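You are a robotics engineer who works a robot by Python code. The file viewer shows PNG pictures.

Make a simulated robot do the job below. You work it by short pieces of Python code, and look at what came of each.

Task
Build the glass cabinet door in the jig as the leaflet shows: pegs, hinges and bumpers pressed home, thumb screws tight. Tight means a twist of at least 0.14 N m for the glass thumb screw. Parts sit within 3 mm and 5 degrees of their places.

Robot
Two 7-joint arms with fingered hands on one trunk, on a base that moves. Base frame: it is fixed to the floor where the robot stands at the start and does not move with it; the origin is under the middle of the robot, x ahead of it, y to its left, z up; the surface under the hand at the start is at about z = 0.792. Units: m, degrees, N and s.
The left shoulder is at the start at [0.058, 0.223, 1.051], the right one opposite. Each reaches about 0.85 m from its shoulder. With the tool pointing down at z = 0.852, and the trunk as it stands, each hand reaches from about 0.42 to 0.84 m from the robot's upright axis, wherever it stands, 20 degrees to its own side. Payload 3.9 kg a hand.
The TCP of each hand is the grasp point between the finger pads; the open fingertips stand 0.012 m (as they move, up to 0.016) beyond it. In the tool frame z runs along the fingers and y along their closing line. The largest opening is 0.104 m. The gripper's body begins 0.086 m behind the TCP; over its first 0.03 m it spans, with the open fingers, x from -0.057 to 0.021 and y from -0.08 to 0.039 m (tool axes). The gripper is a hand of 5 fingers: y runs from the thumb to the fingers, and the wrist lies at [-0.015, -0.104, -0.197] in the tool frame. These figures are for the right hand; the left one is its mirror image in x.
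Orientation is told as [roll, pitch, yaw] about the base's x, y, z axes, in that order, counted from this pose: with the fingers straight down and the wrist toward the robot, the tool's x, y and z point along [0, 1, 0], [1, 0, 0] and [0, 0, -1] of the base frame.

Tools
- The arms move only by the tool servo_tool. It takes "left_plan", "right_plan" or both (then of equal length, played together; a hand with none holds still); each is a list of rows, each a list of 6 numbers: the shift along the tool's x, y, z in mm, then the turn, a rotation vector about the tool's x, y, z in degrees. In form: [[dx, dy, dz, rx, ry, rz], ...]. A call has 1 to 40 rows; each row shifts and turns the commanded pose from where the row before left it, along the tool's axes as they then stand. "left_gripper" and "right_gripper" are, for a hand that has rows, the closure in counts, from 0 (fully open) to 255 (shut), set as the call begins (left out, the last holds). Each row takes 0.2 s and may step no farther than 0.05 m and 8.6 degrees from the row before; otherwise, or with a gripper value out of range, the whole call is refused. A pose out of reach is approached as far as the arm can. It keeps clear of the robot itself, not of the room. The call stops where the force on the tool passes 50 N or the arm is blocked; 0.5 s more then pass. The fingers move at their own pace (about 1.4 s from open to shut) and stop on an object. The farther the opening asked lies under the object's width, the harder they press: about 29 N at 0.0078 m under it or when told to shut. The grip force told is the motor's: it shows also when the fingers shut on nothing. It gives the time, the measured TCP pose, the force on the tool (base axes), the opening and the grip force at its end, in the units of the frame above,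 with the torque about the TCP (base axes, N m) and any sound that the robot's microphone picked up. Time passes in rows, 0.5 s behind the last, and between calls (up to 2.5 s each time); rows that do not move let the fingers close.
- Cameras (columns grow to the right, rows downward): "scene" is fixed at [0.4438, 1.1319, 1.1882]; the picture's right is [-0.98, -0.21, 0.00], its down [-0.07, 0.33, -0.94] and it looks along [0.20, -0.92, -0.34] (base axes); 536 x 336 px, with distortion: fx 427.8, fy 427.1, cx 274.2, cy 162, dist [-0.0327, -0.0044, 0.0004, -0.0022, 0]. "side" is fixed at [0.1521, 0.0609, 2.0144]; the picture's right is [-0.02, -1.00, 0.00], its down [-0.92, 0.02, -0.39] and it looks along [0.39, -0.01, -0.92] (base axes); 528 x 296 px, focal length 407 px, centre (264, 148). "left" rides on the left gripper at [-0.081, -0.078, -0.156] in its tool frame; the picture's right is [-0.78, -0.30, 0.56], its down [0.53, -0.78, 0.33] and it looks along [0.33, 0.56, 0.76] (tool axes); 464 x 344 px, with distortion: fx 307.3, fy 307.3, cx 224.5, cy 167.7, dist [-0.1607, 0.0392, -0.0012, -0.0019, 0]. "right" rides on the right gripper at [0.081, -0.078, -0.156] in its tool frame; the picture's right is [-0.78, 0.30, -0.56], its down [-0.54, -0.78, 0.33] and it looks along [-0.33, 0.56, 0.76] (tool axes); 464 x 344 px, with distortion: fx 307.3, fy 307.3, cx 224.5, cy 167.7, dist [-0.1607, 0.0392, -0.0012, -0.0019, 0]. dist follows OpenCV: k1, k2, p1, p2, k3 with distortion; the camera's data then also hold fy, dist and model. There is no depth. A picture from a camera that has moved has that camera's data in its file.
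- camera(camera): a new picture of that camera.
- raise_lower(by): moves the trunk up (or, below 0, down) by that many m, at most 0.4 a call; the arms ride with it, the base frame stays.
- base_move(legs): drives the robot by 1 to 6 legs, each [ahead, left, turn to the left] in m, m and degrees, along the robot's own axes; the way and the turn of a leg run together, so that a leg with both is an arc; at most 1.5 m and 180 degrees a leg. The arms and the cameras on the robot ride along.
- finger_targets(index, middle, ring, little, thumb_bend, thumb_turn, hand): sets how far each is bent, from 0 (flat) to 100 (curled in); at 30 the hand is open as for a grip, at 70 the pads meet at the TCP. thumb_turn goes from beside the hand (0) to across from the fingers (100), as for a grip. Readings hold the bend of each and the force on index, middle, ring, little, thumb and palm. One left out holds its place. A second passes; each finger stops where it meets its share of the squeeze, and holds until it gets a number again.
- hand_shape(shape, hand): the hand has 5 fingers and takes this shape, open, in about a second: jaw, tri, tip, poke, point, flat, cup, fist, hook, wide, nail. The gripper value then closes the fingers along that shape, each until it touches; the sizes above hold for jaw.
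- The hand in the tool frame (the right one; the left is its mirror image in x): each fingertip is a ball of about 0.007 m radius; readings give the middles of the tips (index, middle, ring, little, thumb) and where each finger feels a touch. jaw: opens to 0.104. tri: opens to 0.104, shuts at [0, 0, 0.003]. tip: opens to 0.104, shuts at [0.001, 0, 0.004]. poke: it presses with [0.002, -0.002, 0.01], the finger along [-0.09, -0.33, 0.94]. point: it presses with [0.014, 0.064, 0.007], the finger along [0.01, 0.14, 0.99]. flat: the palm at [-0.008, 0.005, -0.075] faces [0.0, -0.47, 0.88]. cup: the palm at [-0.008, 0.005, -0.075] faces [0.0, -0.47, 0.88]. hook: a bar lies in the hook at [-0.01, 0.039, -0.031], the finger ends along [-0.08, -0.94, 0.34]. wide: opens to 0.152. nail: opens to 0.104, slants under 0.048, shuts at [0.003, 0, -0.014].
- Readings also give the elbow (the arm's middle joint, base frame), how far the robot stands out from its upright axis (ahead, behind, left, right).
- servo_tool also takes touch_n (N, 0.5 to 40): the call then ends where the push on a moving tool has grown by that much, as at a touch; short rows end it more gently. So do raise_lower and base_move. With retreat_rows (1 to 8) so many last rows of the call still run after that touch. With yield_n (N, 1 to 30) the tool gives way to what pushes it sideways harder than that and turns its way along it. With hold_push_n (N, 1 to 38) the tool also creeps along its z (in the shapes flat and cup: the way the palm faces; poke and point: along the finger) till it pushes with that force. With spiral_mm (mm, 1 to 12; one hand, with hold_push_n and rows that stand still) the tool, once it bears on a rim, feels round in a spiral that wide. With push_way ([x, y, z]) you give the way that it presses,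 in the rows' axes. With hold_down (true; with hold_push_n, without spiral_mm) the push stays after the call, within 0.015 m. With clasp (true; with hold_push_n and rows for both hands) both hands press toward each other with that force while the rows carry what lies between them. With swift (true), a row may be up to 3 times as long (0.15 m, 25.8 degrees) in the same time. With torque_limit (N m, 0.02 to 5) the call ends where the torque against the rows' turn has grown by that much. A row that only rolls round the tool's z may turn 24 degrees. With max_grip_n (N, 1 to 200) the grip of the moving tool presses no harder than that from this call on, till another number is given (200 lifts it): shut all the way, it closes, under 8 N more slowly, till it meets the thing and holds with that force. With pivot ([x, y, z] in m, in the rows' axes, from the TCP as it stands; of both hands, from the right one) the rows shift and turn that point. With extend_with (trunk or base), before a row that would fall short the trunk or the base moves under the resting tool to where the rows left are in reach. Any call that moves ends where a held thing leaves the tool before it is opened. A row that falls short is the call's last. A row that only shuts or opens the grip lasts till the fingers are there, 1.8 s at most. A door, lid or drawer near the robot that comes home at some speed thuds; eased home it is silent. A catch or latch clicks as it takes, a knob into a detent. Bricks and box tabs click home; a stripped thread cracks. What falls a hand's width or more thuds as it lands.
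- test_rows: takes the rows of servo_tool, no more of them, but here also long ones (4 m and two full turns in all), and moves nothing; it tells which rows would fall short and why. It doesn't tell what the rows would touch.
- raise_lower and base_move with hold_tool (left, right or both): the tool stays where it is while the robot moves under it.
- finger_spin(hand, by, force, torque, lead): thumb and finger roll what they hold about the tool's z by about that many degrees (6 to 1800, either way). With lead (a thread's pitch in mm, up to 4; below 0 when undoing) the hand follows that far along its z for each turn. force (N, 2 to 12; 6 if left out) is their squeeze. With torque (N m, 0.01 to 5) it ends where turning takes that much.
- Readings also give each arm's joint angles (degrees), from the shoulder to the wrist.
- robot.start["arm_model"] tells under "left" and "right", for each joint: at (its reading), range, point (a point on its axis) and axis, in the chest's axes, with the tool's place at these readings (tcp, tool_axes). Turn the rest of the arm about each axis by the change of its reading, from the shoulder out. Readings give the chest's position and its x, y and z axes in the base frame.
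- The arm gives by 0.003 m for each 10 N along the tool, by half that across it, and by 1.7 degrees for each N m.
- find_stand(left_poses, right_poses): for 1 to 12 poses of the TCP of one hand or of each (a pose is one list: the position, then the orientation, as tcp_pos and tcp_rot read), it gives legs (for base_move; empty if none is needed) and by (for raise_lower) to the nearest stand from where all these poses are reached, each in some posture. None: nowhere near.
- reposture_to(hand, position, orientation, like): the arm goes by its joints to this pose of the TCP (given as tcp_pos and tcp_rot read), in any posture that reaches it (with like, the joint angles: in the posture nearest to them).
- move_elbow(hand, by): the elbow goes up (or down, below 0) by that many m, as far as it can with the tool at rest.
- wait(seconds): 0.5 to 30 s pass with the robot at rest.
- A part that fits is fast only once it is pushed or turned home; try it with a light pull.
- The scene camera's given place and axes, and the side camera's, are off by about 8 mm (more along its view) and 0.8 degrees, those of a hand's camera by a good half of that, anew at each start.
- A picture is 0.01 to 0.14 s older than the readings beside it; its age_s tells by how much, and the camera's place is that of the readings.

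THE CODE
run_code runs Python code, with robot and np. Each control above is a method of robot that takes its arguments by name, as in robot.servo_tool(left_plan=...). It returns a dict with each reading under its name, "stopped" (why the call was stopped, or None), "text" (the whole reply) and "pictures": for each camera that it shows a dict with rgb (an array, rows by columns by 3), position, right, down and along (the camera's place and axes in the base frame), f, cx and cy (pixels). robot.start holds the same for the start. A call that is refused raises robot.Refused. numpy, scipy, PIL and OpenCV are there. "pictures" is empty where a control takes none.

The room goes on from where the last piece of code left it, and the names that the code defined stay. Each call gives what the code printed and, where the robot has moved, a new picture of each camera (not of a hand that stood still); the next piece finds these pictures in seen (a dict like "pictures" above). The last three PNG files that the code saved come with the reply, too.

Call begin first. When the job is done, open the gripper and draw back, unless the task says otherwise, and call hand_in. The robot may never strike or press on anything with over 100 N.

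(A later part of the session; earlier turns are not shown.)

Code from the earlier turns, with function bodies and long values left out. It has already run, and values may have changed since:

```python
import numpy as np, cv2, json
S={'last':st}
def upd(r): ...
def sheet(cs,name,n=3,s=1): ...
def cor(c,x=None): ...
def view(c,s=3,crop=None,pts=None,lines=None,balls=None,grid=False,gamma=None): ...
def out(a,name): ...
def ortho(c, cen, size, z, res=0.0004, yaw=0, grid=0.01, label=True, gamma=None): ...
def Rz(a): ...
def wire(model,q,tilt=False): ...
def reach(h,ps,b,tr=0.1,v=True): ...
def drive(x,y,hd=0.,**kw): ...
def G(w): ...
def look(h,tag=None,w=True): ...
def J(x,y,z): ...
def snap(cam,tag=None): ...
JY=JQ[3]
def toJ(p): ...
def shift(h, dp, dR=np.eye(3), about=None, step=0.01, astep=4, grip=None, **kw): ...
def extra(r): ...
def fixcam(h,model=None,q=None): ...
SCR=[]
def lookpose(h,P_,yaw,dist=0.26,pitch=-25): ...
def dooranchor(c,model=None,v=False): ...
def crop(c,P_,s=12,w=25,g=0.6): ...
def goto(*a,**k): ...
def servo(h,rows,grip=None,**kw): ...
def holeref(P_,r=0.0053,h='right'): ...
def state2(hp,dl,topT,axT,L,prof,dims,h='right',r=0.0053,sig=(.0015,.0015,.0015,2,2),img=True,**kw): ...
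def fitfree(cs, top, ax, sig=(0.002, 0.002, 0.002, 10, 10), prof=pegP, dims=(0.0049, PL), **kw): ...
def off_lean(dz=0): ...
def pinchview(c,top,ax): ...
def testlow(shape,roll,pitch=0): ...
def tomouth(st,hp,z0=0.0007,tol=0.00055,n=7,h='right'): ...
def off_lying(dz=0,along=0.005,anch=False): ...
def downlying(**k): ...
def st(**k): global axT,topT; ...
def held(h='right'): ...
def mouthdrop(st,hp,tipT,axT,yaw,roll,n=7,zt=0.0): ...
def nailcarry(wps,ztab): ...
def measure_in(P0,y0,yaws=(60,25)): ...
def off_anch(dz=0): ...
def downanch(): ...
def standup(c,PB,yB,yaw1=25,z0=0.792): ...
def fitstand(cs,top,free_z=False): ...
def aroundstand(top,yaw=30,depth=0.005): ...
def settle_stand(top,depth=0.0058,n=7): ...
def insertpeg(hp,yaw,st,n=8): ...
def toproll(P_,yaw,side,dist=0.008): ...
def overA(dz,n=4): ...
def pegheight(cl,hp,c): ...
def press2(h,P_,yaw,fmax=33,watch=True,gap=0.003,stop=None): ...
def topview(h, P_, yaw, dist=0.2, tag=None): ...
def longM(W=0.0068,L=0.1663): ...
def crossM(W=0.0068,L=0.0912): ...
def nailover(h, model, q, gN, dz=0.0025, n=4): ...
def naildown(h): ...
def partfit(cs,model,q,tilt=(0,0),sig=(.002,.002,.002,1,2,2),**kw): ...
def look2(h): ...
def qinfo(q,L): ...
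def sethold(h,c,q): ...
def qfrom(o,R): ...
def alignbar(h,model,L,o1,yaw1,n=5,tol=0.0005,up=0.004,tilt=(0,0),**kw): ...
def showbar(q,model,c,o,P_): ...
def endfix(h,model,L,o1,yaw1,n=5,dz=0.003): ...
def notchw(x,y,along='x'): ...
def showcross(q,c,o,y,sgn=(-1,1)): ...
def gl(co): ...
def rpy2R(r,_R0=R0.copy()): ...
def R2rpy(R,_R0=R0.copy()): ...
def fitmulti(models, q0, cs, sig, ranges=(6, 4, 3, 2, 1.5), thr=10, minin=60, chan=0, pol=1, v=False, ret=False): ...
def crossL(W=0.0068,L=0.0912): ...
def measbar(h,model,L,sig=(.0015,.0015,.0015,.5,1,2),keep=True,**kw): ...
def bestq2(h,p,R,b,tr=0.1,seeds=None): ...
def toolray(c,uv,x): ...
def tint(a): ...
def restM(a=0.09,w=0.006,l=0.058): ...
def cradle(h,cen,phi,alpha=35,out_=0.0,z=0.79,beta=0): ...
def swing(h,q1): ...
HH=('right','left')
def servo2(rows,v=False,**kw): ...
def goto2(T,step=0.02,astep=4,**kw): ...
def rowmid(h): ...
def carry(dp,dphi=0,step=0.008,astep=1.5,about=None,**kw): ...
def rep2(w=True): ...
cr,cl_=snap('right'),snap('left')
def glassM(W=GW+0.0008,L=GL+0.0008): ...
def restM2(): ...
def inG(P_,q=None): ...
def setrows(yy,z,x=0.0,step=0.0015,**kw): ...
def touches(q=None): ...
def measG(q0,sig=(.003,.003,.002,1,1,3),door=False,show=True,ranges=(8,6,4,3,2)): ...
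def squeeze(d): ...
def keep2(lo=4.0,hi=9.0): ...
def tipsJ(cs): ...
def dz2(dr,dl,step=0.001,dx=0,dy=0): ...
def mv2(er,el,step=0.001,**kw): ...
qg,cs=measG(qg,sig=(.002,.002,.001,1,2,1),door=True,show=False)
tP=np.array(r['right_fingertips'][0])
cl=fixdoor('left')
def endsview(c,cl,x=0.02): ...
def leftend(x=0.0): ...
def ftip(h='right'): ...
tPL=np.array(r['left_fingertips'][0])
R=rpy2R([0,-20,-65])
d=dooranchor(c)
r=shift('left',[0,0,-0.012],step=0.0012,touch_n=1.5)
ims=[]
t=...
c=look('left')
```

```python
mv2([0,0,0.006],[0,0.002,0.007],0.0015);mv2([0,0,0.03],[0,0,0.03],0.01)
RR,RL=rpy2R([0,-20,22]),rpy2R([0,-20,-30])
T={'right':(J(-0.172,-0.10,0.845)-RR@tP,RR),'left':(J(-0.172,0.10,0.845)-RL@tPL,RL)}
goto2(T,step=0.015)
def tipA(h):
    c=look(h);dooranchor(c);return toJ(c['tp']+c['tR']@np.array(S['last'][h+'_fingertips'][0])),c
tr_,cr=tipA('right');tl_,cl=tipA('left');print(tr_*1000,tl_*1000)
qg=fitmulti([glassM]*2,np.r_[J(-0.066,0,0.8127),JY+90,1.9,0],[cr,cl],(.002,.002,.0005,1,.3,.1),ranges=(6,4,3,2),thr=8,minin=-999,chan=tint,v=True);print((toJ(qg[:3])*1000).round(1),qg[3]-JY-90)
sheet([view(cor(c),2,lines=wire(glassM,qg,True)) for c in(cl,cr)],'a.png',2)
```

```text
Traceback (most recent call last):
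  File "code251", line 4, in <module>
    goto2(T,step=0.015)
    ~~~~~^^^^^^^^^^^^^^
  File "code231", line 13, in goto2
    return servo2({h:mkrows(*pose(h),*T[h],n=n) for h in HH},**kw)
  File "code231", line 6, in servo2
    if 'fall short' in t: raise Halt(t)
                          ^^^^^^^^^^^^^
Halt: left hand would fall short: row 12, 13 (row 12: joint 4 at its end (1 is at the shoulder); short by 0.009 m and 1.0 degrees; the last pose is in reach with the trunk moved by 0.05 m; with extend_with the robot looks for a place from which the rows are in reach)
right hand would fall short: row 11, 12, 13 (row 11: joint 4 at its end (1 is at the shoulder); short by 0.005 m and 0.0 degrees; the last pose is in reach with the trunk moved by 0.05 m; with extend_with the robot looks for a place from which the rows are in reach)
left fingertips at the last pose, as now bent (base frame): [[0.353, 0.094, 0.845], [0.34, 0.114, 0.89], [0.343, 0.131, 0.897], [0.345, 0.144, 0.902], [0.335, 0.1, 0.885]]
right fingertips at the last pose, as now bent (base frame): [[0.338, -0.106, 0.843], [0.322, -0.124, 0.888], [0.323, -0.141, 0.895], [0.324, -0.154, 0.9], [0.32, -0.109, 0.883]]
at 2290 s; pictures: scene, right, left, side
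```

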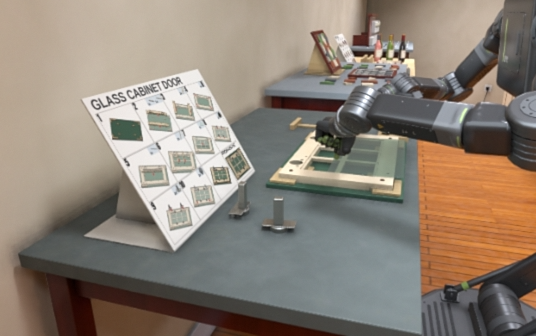

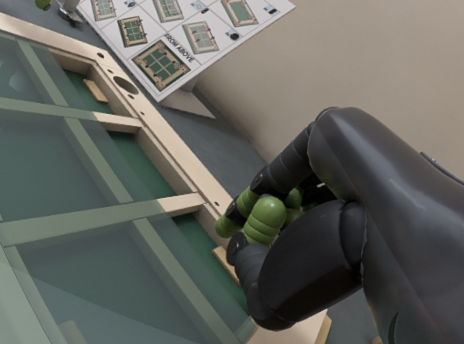

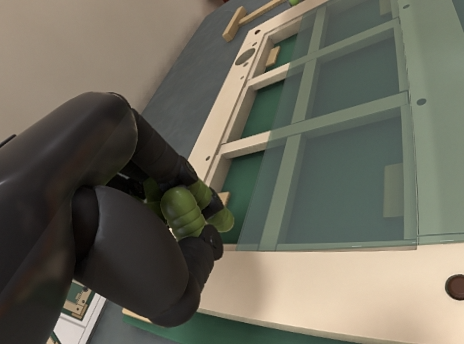

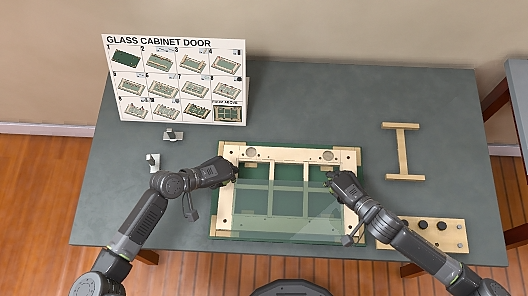

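```python
drive(-0.10,-0.02)
T={'right':(J(-0.172,-0.10,0.845)-RR@tP,RR),'left':(J(-0.172,0.10,0.845)-RL@tPL,RL)}
goto2(T,step=0.015)
def tipA(h):
    c=look(h);dooranchor(c);return toJ(c['tp']+c['tR']@np.array(S['last'][h+'_fingertips'][0])),c
tr_,cr=tipA('right');tl_,cl=tipA('left');print(tr_*1000,tl_*1000)
qg=fitmulti([glassM]*2,np.r_[J(-0.066,0,0.8127),JY+90,1.9,0],[cr,cl],(.002,.002,.0005,1,.3,.1),ranges=(6,4,3,2),thr=8,minin=-999,chan=tint,v=True);print((toJ(qg[:3])*1000).round(1),qg[3]-JY-90)
sheet([view(cor(c),2,lines=wire(glassM,qg,True)) for c in(cl,cr)],'a.png',2)
print([S['last'][h+'_joint angles'] for h in HH],[S['last'][h+'_elbow'] for h in HH])
```

```text
base [-0.0992 -0.0227 -0.8   ] None {}
[-171.9988 -101.6407  842.43  ] [-172.5452   99.7775  843.9789]
fit [ 0.4535 -0.0142  0.8128 86.1933  1.5228  0.0034] [100, 95] med 0.26
[-64.8  -1.  812.8] 0.21434551833064575
[[24.7, 37.3, -46.2, 127.4, 8.8, -63.3, 40.6], [26.2, 47.3, -44.0, 124.7, 22.6, -51.0, 33.5]] [[0.034, -0.4315, 0.9101], [0.0346, 0.4343, 0.9499]]
at 2296 s; pictures: scene, right, left, side, a.png
```

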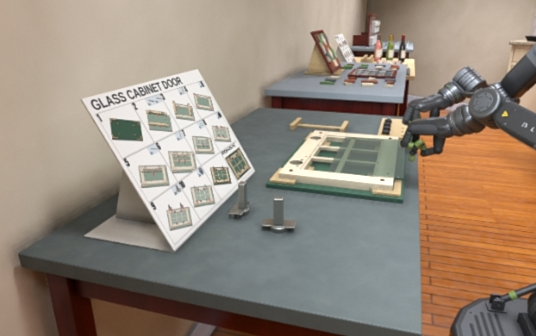

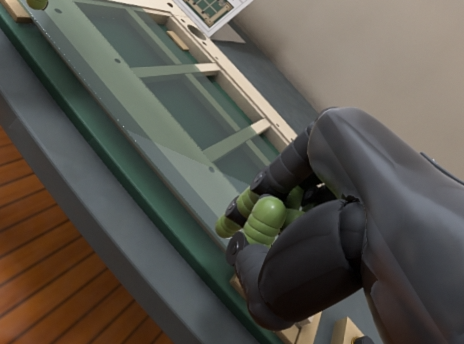

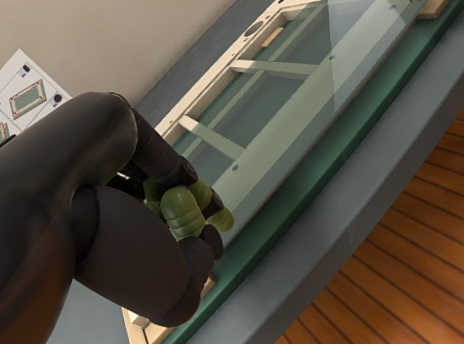

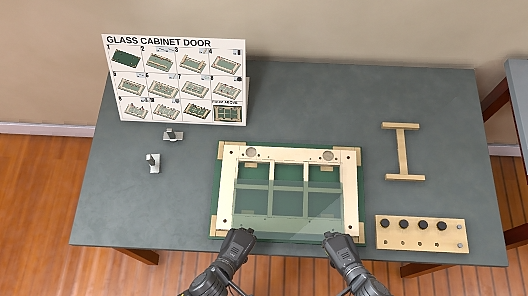

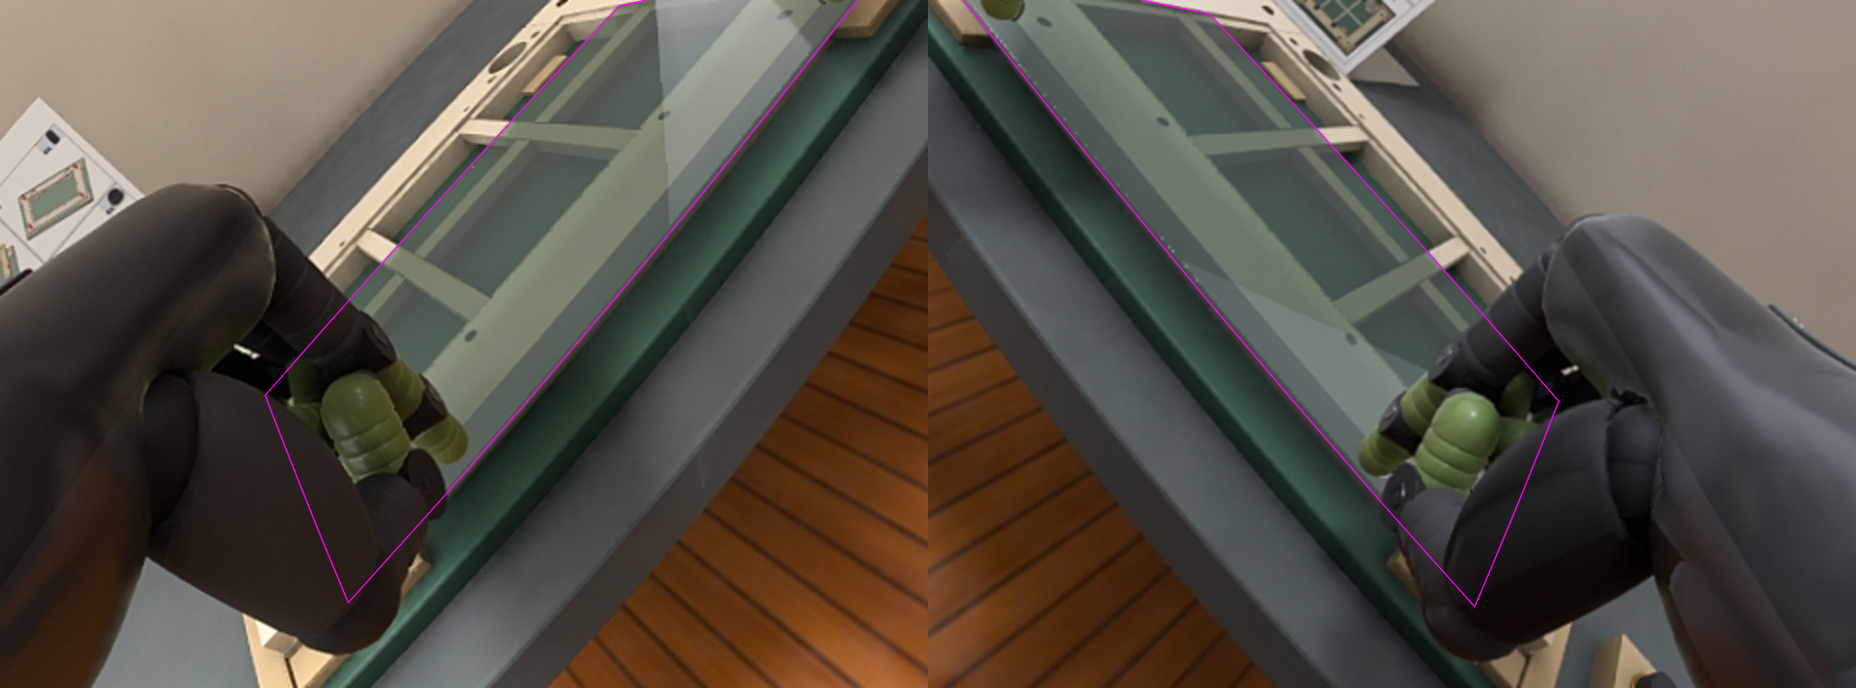

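```python
def tipsto(x,z,step=0.002,**kw):
    (a,_),(b_,_)=tipA('right'),tipA('left')
    r=mv2([x-a[0],-0.10-a[1],z-a[2]],[x-b_[0],0.10-b_[1],z-b_[2]],step,**kw)
    (a,cr),(b_,cl)=tipA('right'),tipA('left');r=S['last']
    print((a*1000).round(1),(b_*1000).round(1),[(Rz(-JY)@r[h+'_mean force']).round(1).tolist() for h in HH],extra(r));return a,b_,cr,cl
def gfit(x,cs,z=0.812,roll=1.5):
    q=fitmulti([glassM]*len(cs),np.r_[J(x,0,z),JY+90,roll,0],cs,(.003,.002,.0005,1,.3,.1),ranges=(6,4,3,2),thr=8,minin=-999,chan=tint);print('   glass',(toJ(q[:3])*1000).round(1),'yaw %.2f'%(q[3]-JY-90),q[4:6].round(1));return q
tipsto(-0.169,0.8205,0.003,touch_n=3)
for x in(-0.150,-0.130,-0.110):
    a,b_,cr,cl=tipsto(x,0.8205,0.0015,touch_n=8)
    qg=gfit(x+0.097,[cr,cl])
sheet([view(cor(c),2,lines=wire(glassM,qg,True)) for c in(cl,cr)],'a.png',2)
out(ortho(snap('side'),J(0,0,0)[:2],(0.30,0.46),0.812,res=0.0005,yaw=JY,grid=0),'b.png')
```

```text
[-168.7  -99.6  822.5] [-168.4   98.3  821.9] [[0.0, -0.3, -0.1], [-0.0, 0.2, -0.3]] {}
[-149.1 -100.1  819.7] [-152.2  102.   821.6] [[0.2, 0.0, -0.3], [0.3, -0.1, 0.1]] {}
   glass [-52.6  -0.4 812.4] yaw 0.57 [1.3 0. ]
[-131.9 -101.1  822. ] [-130.2  100.2  820.1] [[0.2, 0.2, 0.4], [-3.0, 0.1, 0.5]] {}
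   glass [-36.2  -0.8 812.6] yaw -0.60 [ 1.1 -0. ]
[-108.7 -100.   821.7] [-111.9   99.5  819.9] [[-1.0, -0.9, 4.6], [-7.1, 0.3, 0.9]] {}
   glass [-17.9   0.5 812.1] yaw -1.18 [1.1 0. ]
at 2317 s; pictures: scene, right, left, side, a.png, b.png
```

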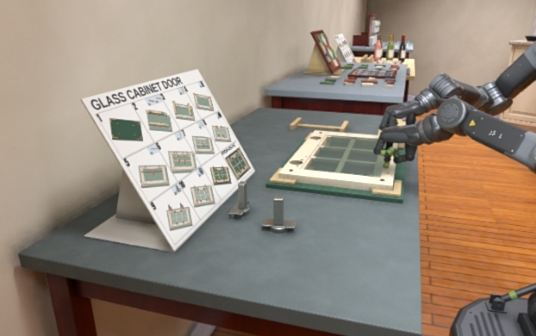

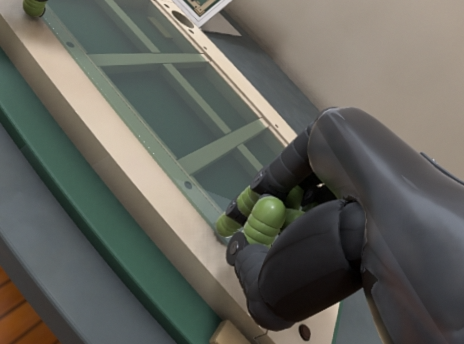

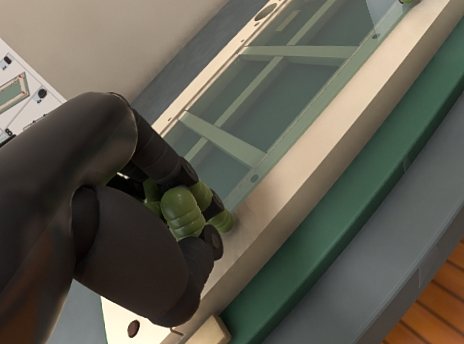

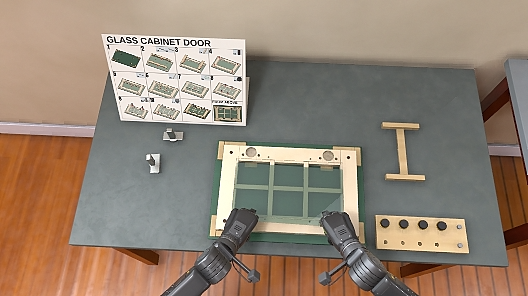

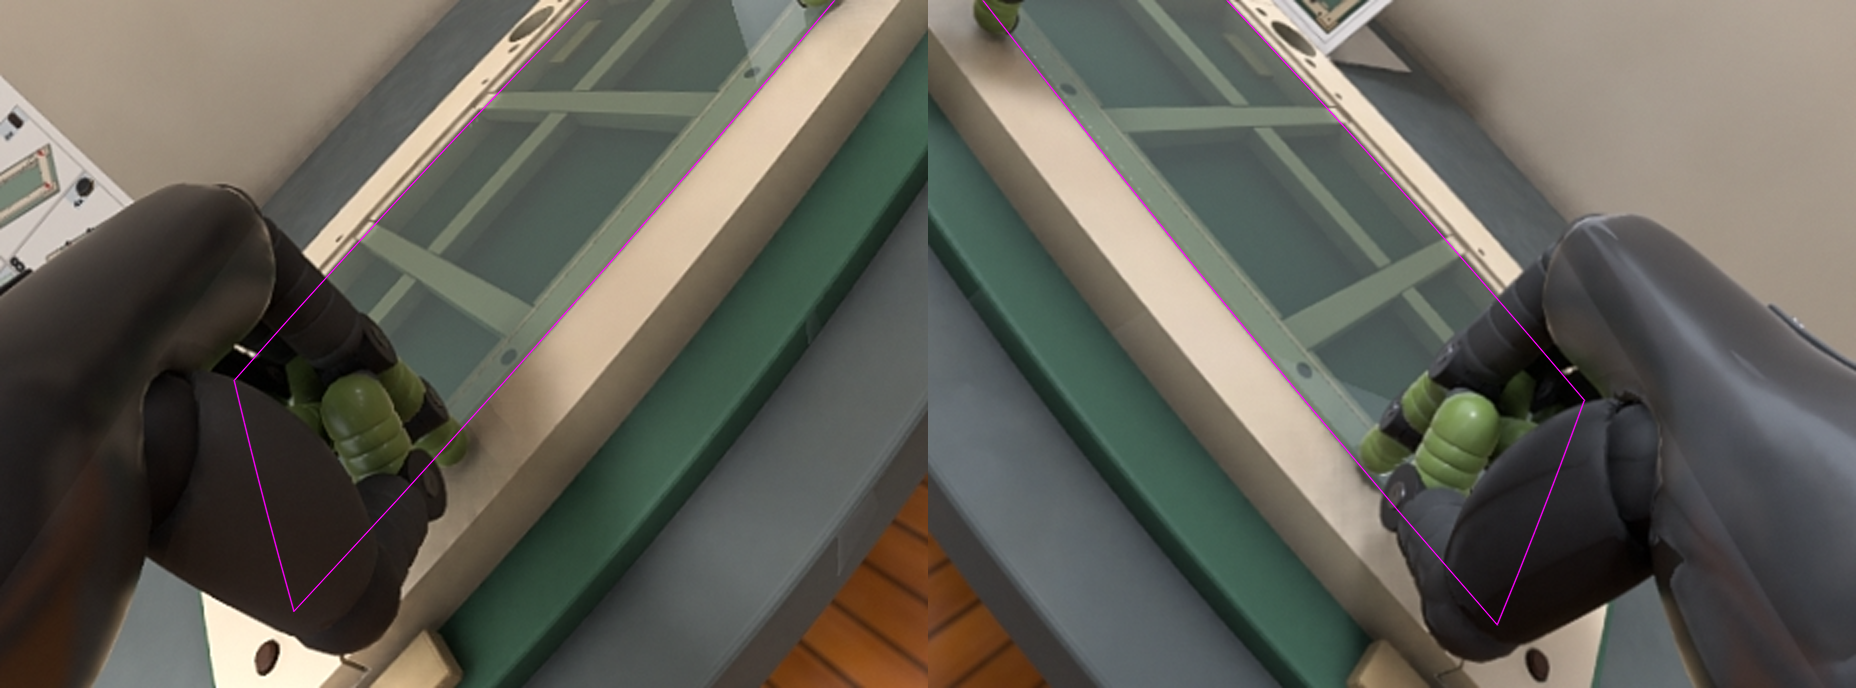

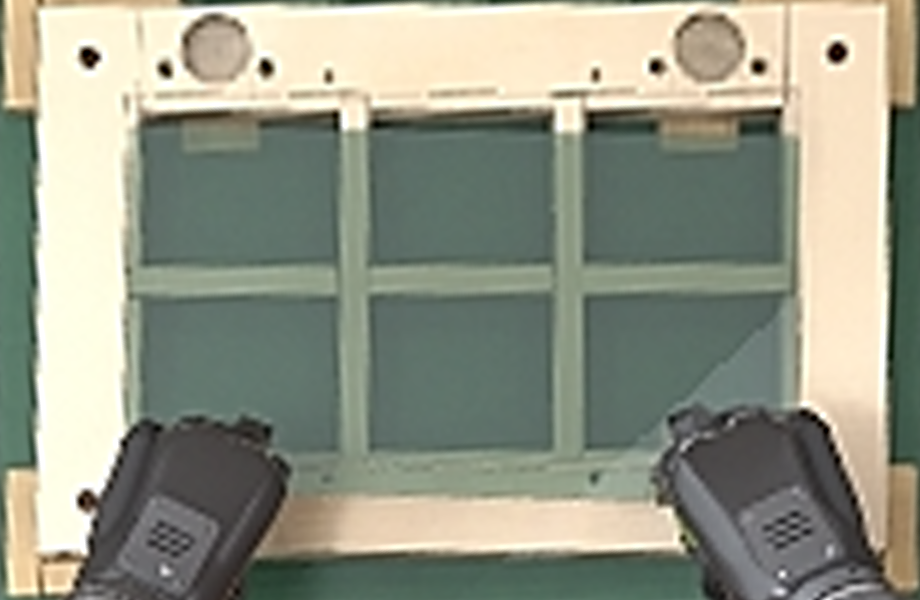

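```python
mv2([0,0,0.003],[-0.003,0,0],0.001);shift('right',Rz(JY)@[-0.013,0,0],step=0.003)
r=shift('right',[0,0,-0.008],step=0.0008,touch_n=1.5);print(r['stopped']);a,cr=tipA('right');print(a*1000,S['last']['right_mean force'])
for k in range(3):
    shift('right',Rz(JY)@[0.0035,0,0.0002],step=0.0009,touch_n=8);(a,cr),(b_,cl)=tipA('right'),tipA('left');print((a*1000).round(1),(b_*1000).round(1),[(Rz(-JY)@S['last'][h+'_mean force']).round(1).tolist() for h in HH])
    qg=gfit(toJ(qg[:3])[0]+0.001,[cr,cl],z=0.8118,roll=1.1)
    if qg[3]-JY-90>-0.3: break
sheet([view(cor(c),2,lines=wire(glassM,qg,True)) for c in(cl,cr)],'a.png',2)
```

```text
stopped in row 8 (right hand): the force on the tool changed by as much as was asked; the commanded pose now lies on the row's line, as far along as the tool got
[-120.6363 -100.3782  819.1354] [-0.16, 0.08, 0.25]
[-115.9 -100.2  819.9] [-111.5   97.6  820.1] [[-0.1, 0.2, -0.4], [0.1, 0.3, -0.6]]
   glass [-12.3  -1.7 812.1] yaw -1.12 [ 1.  -0.1]
[-112.5 -100.5  820. ] [-111.5   97.6  820.1] [[0.2, -0.0, -0.0], [-0.2, -0.3, 0.2]]
   glass [-11.7   1.7 811.8] yaw -1.11 [ 1.  -0.1]
[-110.1 -100.8  820.9] [-111.7   97.5  820.2] [[-0.8, 0.2, 0.1], [0.2, -0.2, -0.3]]
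   glass [-10.3   1.1 812.2] yaw -0.84 [ 0.5 -0. ]
at 2329 s; pictures: scene, side, a.png
```

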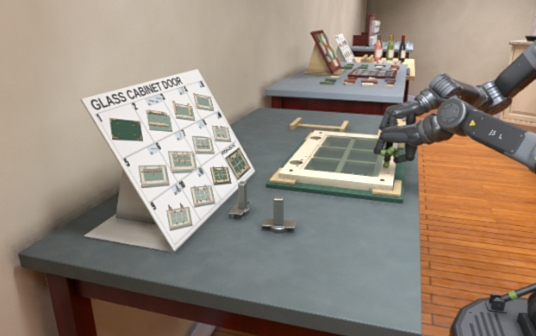

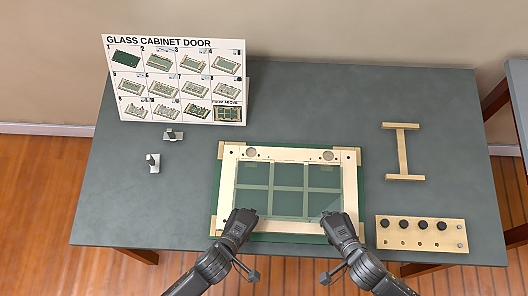

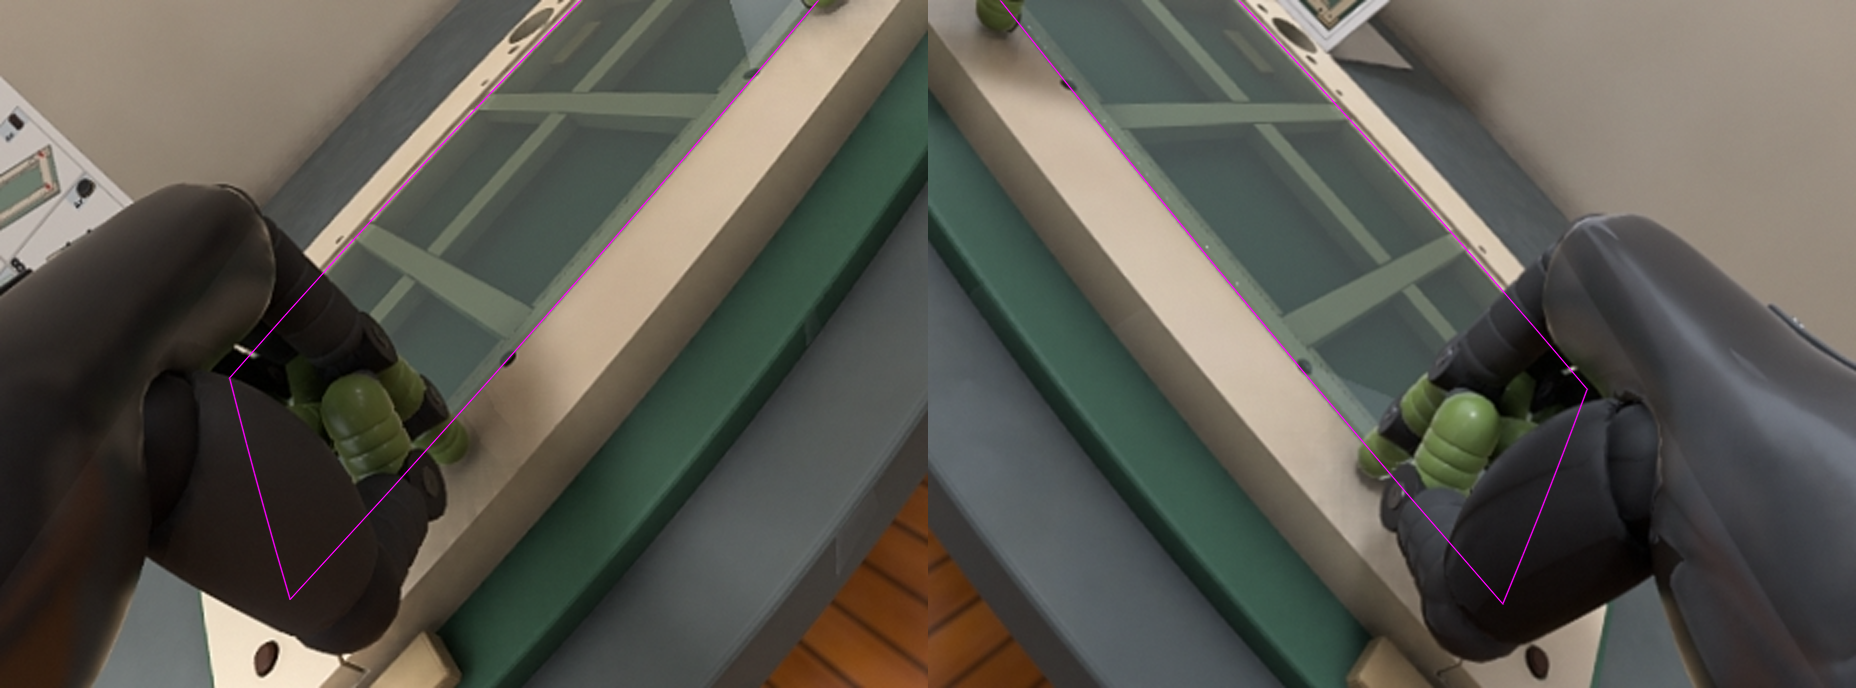

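```python
def step2(er,el,**kw):
    mv2(er,el,0.0008,**kw);(a,cr),(b_,cl)=tipA('right'),tipA('left');print((a*1000).round(1),(b_*1000).round(1),[(Rz(-JY)@S['last'][h+'_mean force']).round(1).tolist() for h in HH]);return a,b_,cr,cl
a,b_,cr,cl=step2([0.0025,0,-0.0009],[0.004,0,0]);qg=gfit(toJ(qg[:3])[0]+0.002,[cr,cl],z=0.8118,roll=1.1)
for k in range(4):
    a,b_,cr,cl=step2([0.003,0,np.clip(0.8198-a[2],-0.0006,0.0006)],[0.0028,0,np.clip(0.8198-b_[2],-0.0006,0.0006)]);qg=gfit(min(toJ(qg[:3])[0]+0.003,0),[cr,cl],z=0.8115,roll=1.0)
    if max(abs(S['last'][h+'_mean force'][0]) for h in HH)>6 or toJ(qg[:3])[0]>-0.001: break
sheet([view(cor(c),2) for c in(cl,cr)],'a.png',2)
out(ortho(snap('side'),J(0,0,0)[:2],(0.30,0.46),0.812,res=0.0005,yaw=JY,grid=0),'b.png')
```

```text
[-107.1 -100.   820.6] [-106.4   98.2  820.4] [[-1.9, 0.0, 0.9], [-0.2, -0.1, 0.6]]
   glass [ -8.7   0.1 812.2] yaw -0.38 [0.6 0. ]
[-103.5 -100.   819.5] [-103.7   97.2  819.9] [[-1.2, -0.1, 1.1], [-0.1, 0.0, -0.2]]
   glass [ -5.6  -0.2 811.8] yaw 0.21 [ 0.7 -0. ]
[-101.9  -99.9  818.3] [-104.    98.8  818.9] [[-3.3, -0.8, 0.6], [-0.1, 0.3, 0.1]]
   glass [ -4.3   0.4 811.7] yaw 0.49 [ 0.8 -0. ]
[-95.3 -99.1 818.3] [-100.    97.7  819.2] [[0.4, 0.1, 0.1], [-0.5, -0.2, 0.1]]
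   glass [ -0.5  -0.5 811.6] yaw -0.20 [ 0.8 -0. ]
at 2339 s; pictures: scene, right, left, side, a.png, b.png
```

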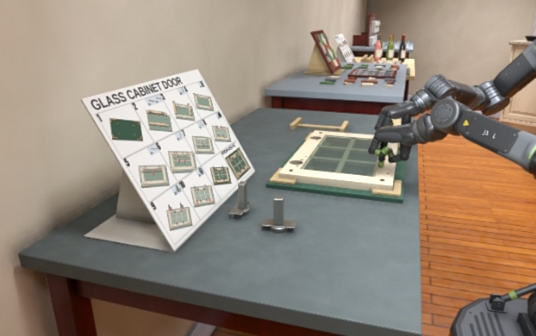

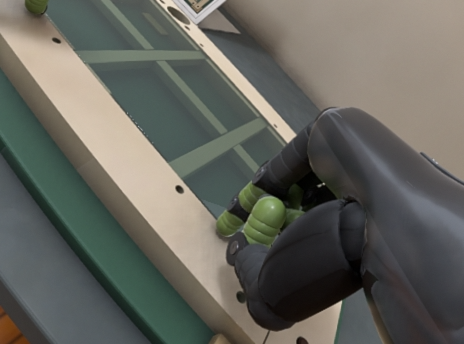

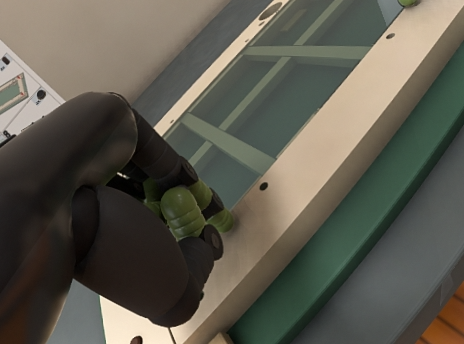

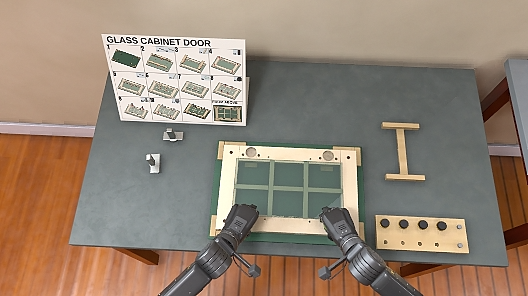

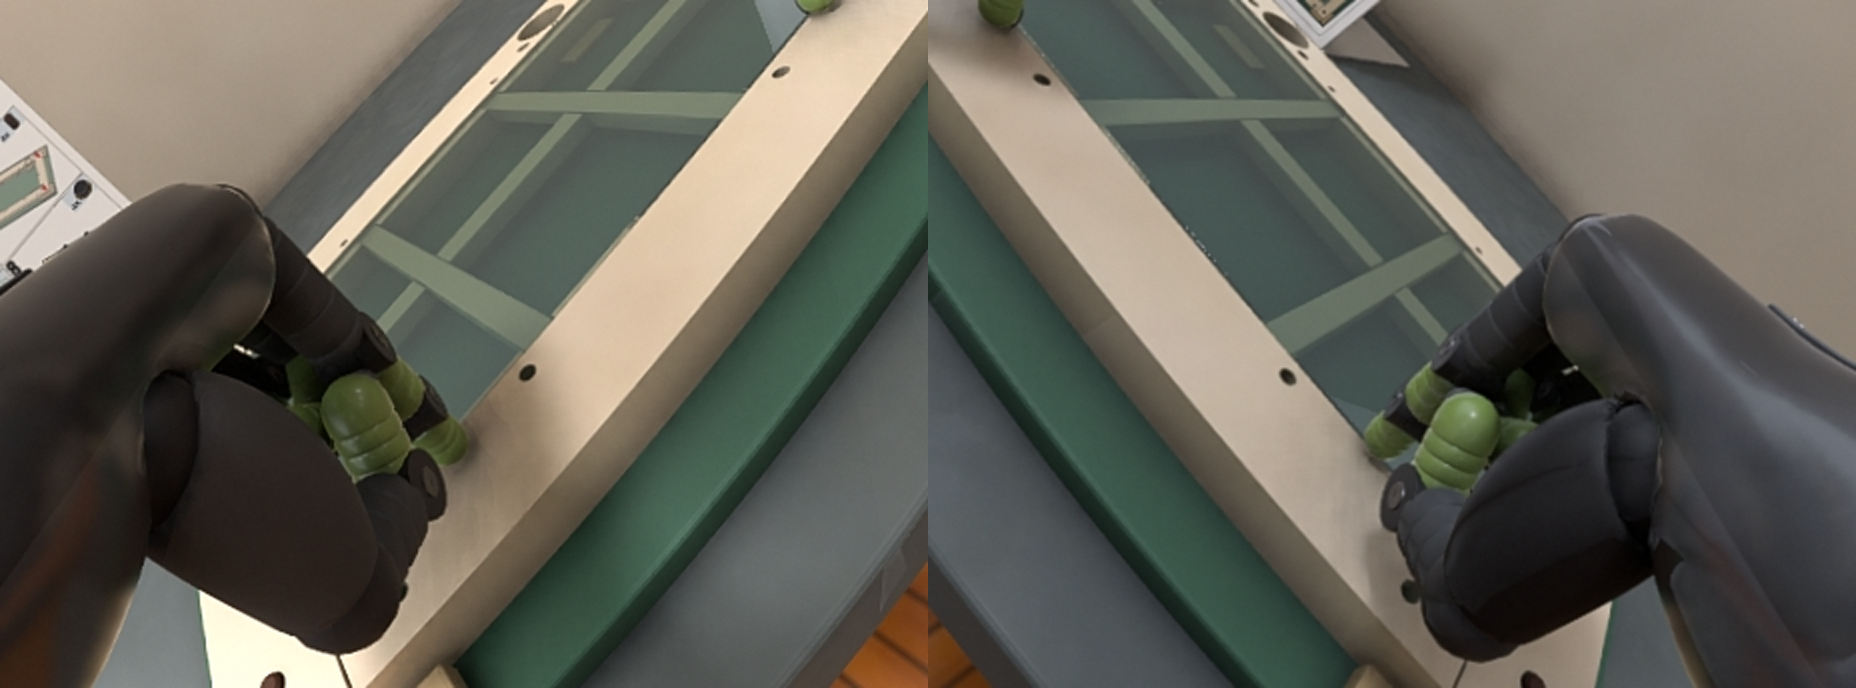

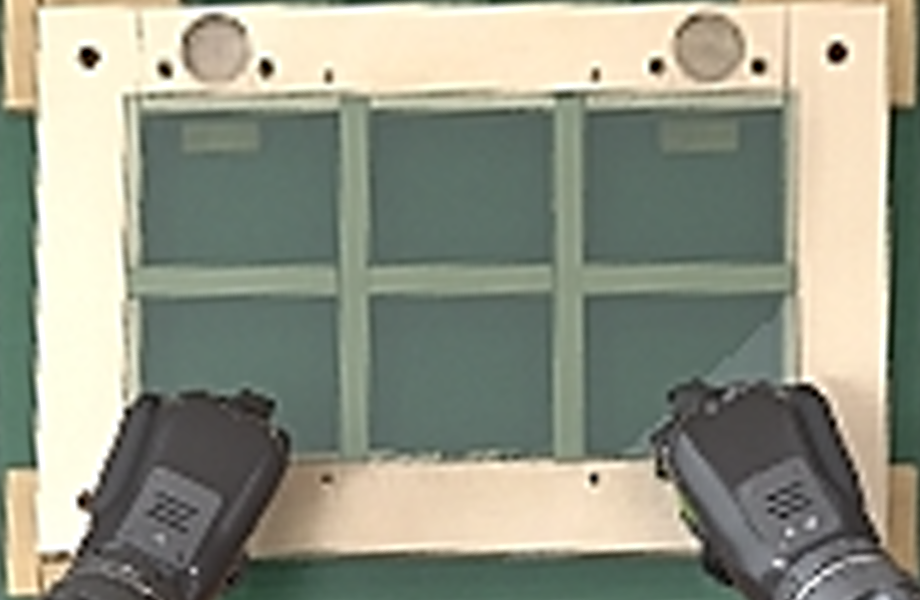

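```python
mv2([-0.001,0,0.008],[-0.001,0,0.008],0.002);mv2([0,0,0.03],[0,0,0.03],0.01)
RR2,RL2=rpy2R([0,-20,57]),rpy2R([0,-20,-65])
goto2({'right':(J(0.03,-0.16,0.85)-RR2@tP,RR2),'left':(J(0.03,0.16,0.85)-RL2@tPL,RL2)},step=0.02)
cr,cl=look('right'),snap('left');dooranchor(cr);dooranchor(cl)
sheet([view(cor(c),2) for c in(cl,cr)],'a.png',2)
out(np.vstack([np.hstack([crop(cl,J(-0.092,0.167,0.812),8,30,1),crop(cr,J(-0.092,-0.167,0.812),8,30,1)]),np.hstack([crop(cl,J(-0.092,0.0,0.812),8,30,1),crop(cr,J(-0.092,0.0,0.812),8,30,1)])]),'b.png')
```

```text
at 2346 s; pictures: scene, right, left, side, a.png, b.png
```

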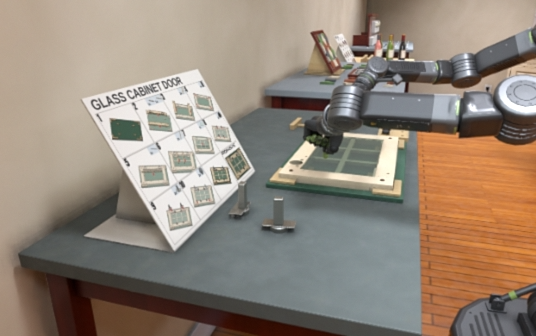

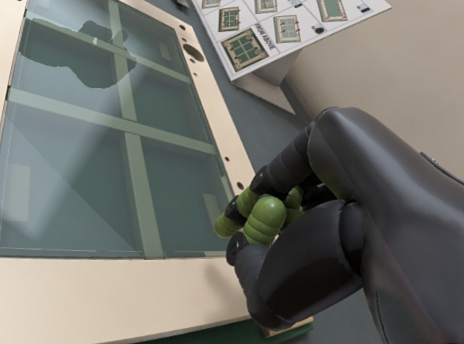

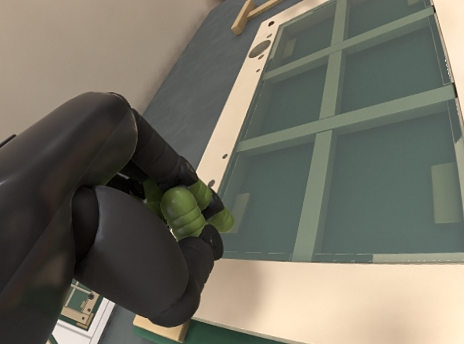

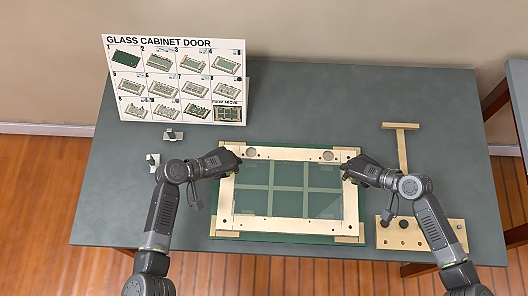

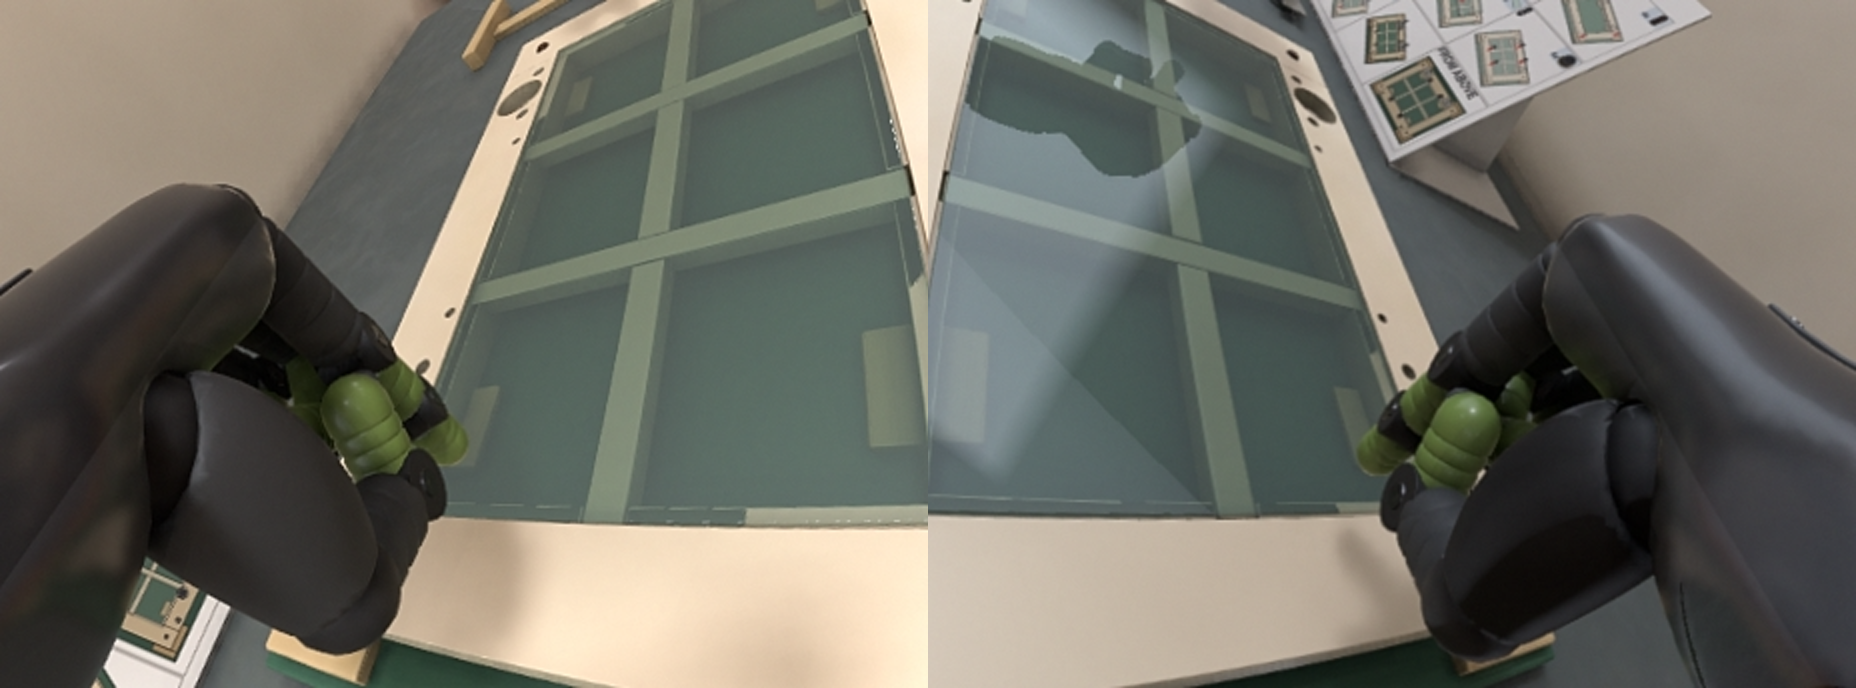

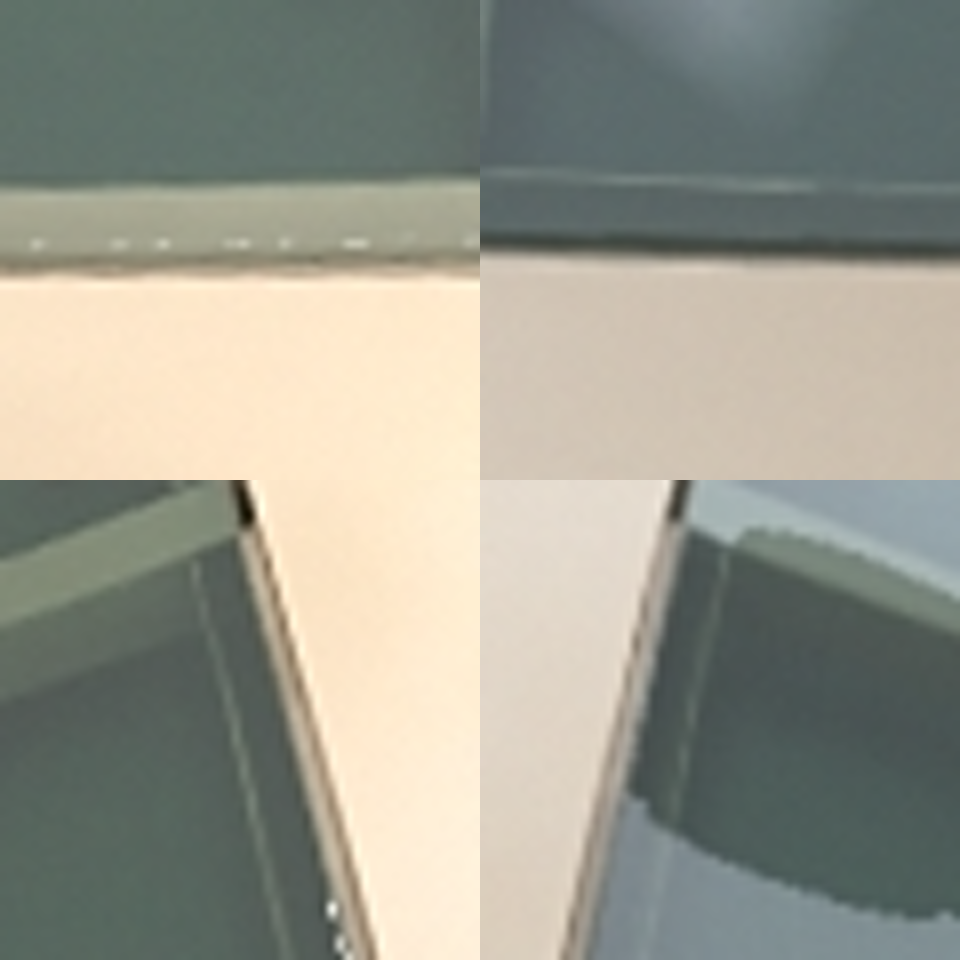

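```python
print(SCR)
SH=[J(0.1,0.066,0.812),J(0.1,-0.066,0.812),J(-0.1,0.066,0.812),J(-0.1,-0.066,0.812)]
for b in([-0.03,-0.12,0],[0.0,-0.1,0],[0.02,-0.05,0],[-0.05,-0.2,0]):
    print(b,reach('right',[[s_[0],s_[1],0.795,0,0,45] for s_ in SCR]+[[s_[0],s_[1],0.82,0,0,45] for s_ in SH],b,v=False))
```

```text
[array([ 0.4082, -0.3013,  0.8071,  0.    ,  0.    ,  0.0126,  0.0134]), array([ 0.4044, -0.3572,  0.807 ,  0.    ,  0.    ,  0.0126,  0.0128]), array([ 0.4004, -0.4129,  0.807 ,  0.    ,  0.    ,  0.0127,  0.0133]), array([ 0.3961, -0.4687,  0.8074,  0.    ,  0.    ,  0.0125,  0.0132])]
[-0.03, -0.12, 0] [ 33.  35.  38.  43. -38.  28.  23.  41.]
[0.0, -0.1, 0] [28. 30. 34. 40. 10. 37. 28. 33.]
[0.02, -0.05, 0] [27. 31. 36. 44. 25. 47. 37. 25.]
[-0.05, -0.2, 0] [  37.   36.   37.   39. -151.  -18.    7.   32.]
at 2346 s; pictures: none, as the robot has not moved
```

```python
mv2([0,0,0.04],[-0.06,0.03,0.04],0.02)
drive(-0.01,-0.11)
upd(robot.hand_shape(shape='fist',hand='left'));upd(robot.hand_shape(shape='nail',hand='right'))
servo('right',[[0]*6]*2,G(0.038),max_grip_n=8)
YS=45;R=rpy2R([0,0,YS]);gS=np.array([0.0028,0,-0.0145])
K=SCR[0][:3].copy()
goto('right',K+[0,0,0.03]-R@gS,R)
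p,Rl=lookpose('left',K,-95,0.30,-35);print(p);goto('left',p,Rl,soft=True)
c=look('right');cl=fixcam('left');print(S['last']['right_fingertips'])
out(np.hstack([crop(c,K,12,30,0.6),crop(cl,K,12,30,0.6)]),'a.png')
```

```text
base [-0.01   -0.1035 -0.9   ] None {}
right pos [0.4096, -0.3058, 0.8239] rot [-0.1, -0.2, 45.2] F [0.7, 0.1, 0.2] T [0.01, 0.02, 0.01] w 0.038 gf 0.1 ff [0.0, 0.0, 0.0, 0.1, 0.0, 0.0] stopped None {}
[ 0.5082 -0.1793  0.8616]
left pos [0.5058, -0.1776, 0.8622] rot [0.0, -34.8, -95.1] F [-0.3, -0.4, -0.9] T [-0.01, 0.0, -0.01] w 0.096 gf 0.1 ff [0.1, 0.0, 0.0, 0.0, 0.1, 0.0] stopped None {}
[[0.0019, 0.0264, -0.0143], [-0.0085, -0.0048, -0.047], [-0.0256, -0.0074, -0.0553], [-0.0363, -0.009, -0.0621], [0.0016, -0.0269, -0.0145]]
at 2360 s; pictures: scene, right, left, side, a.png
```

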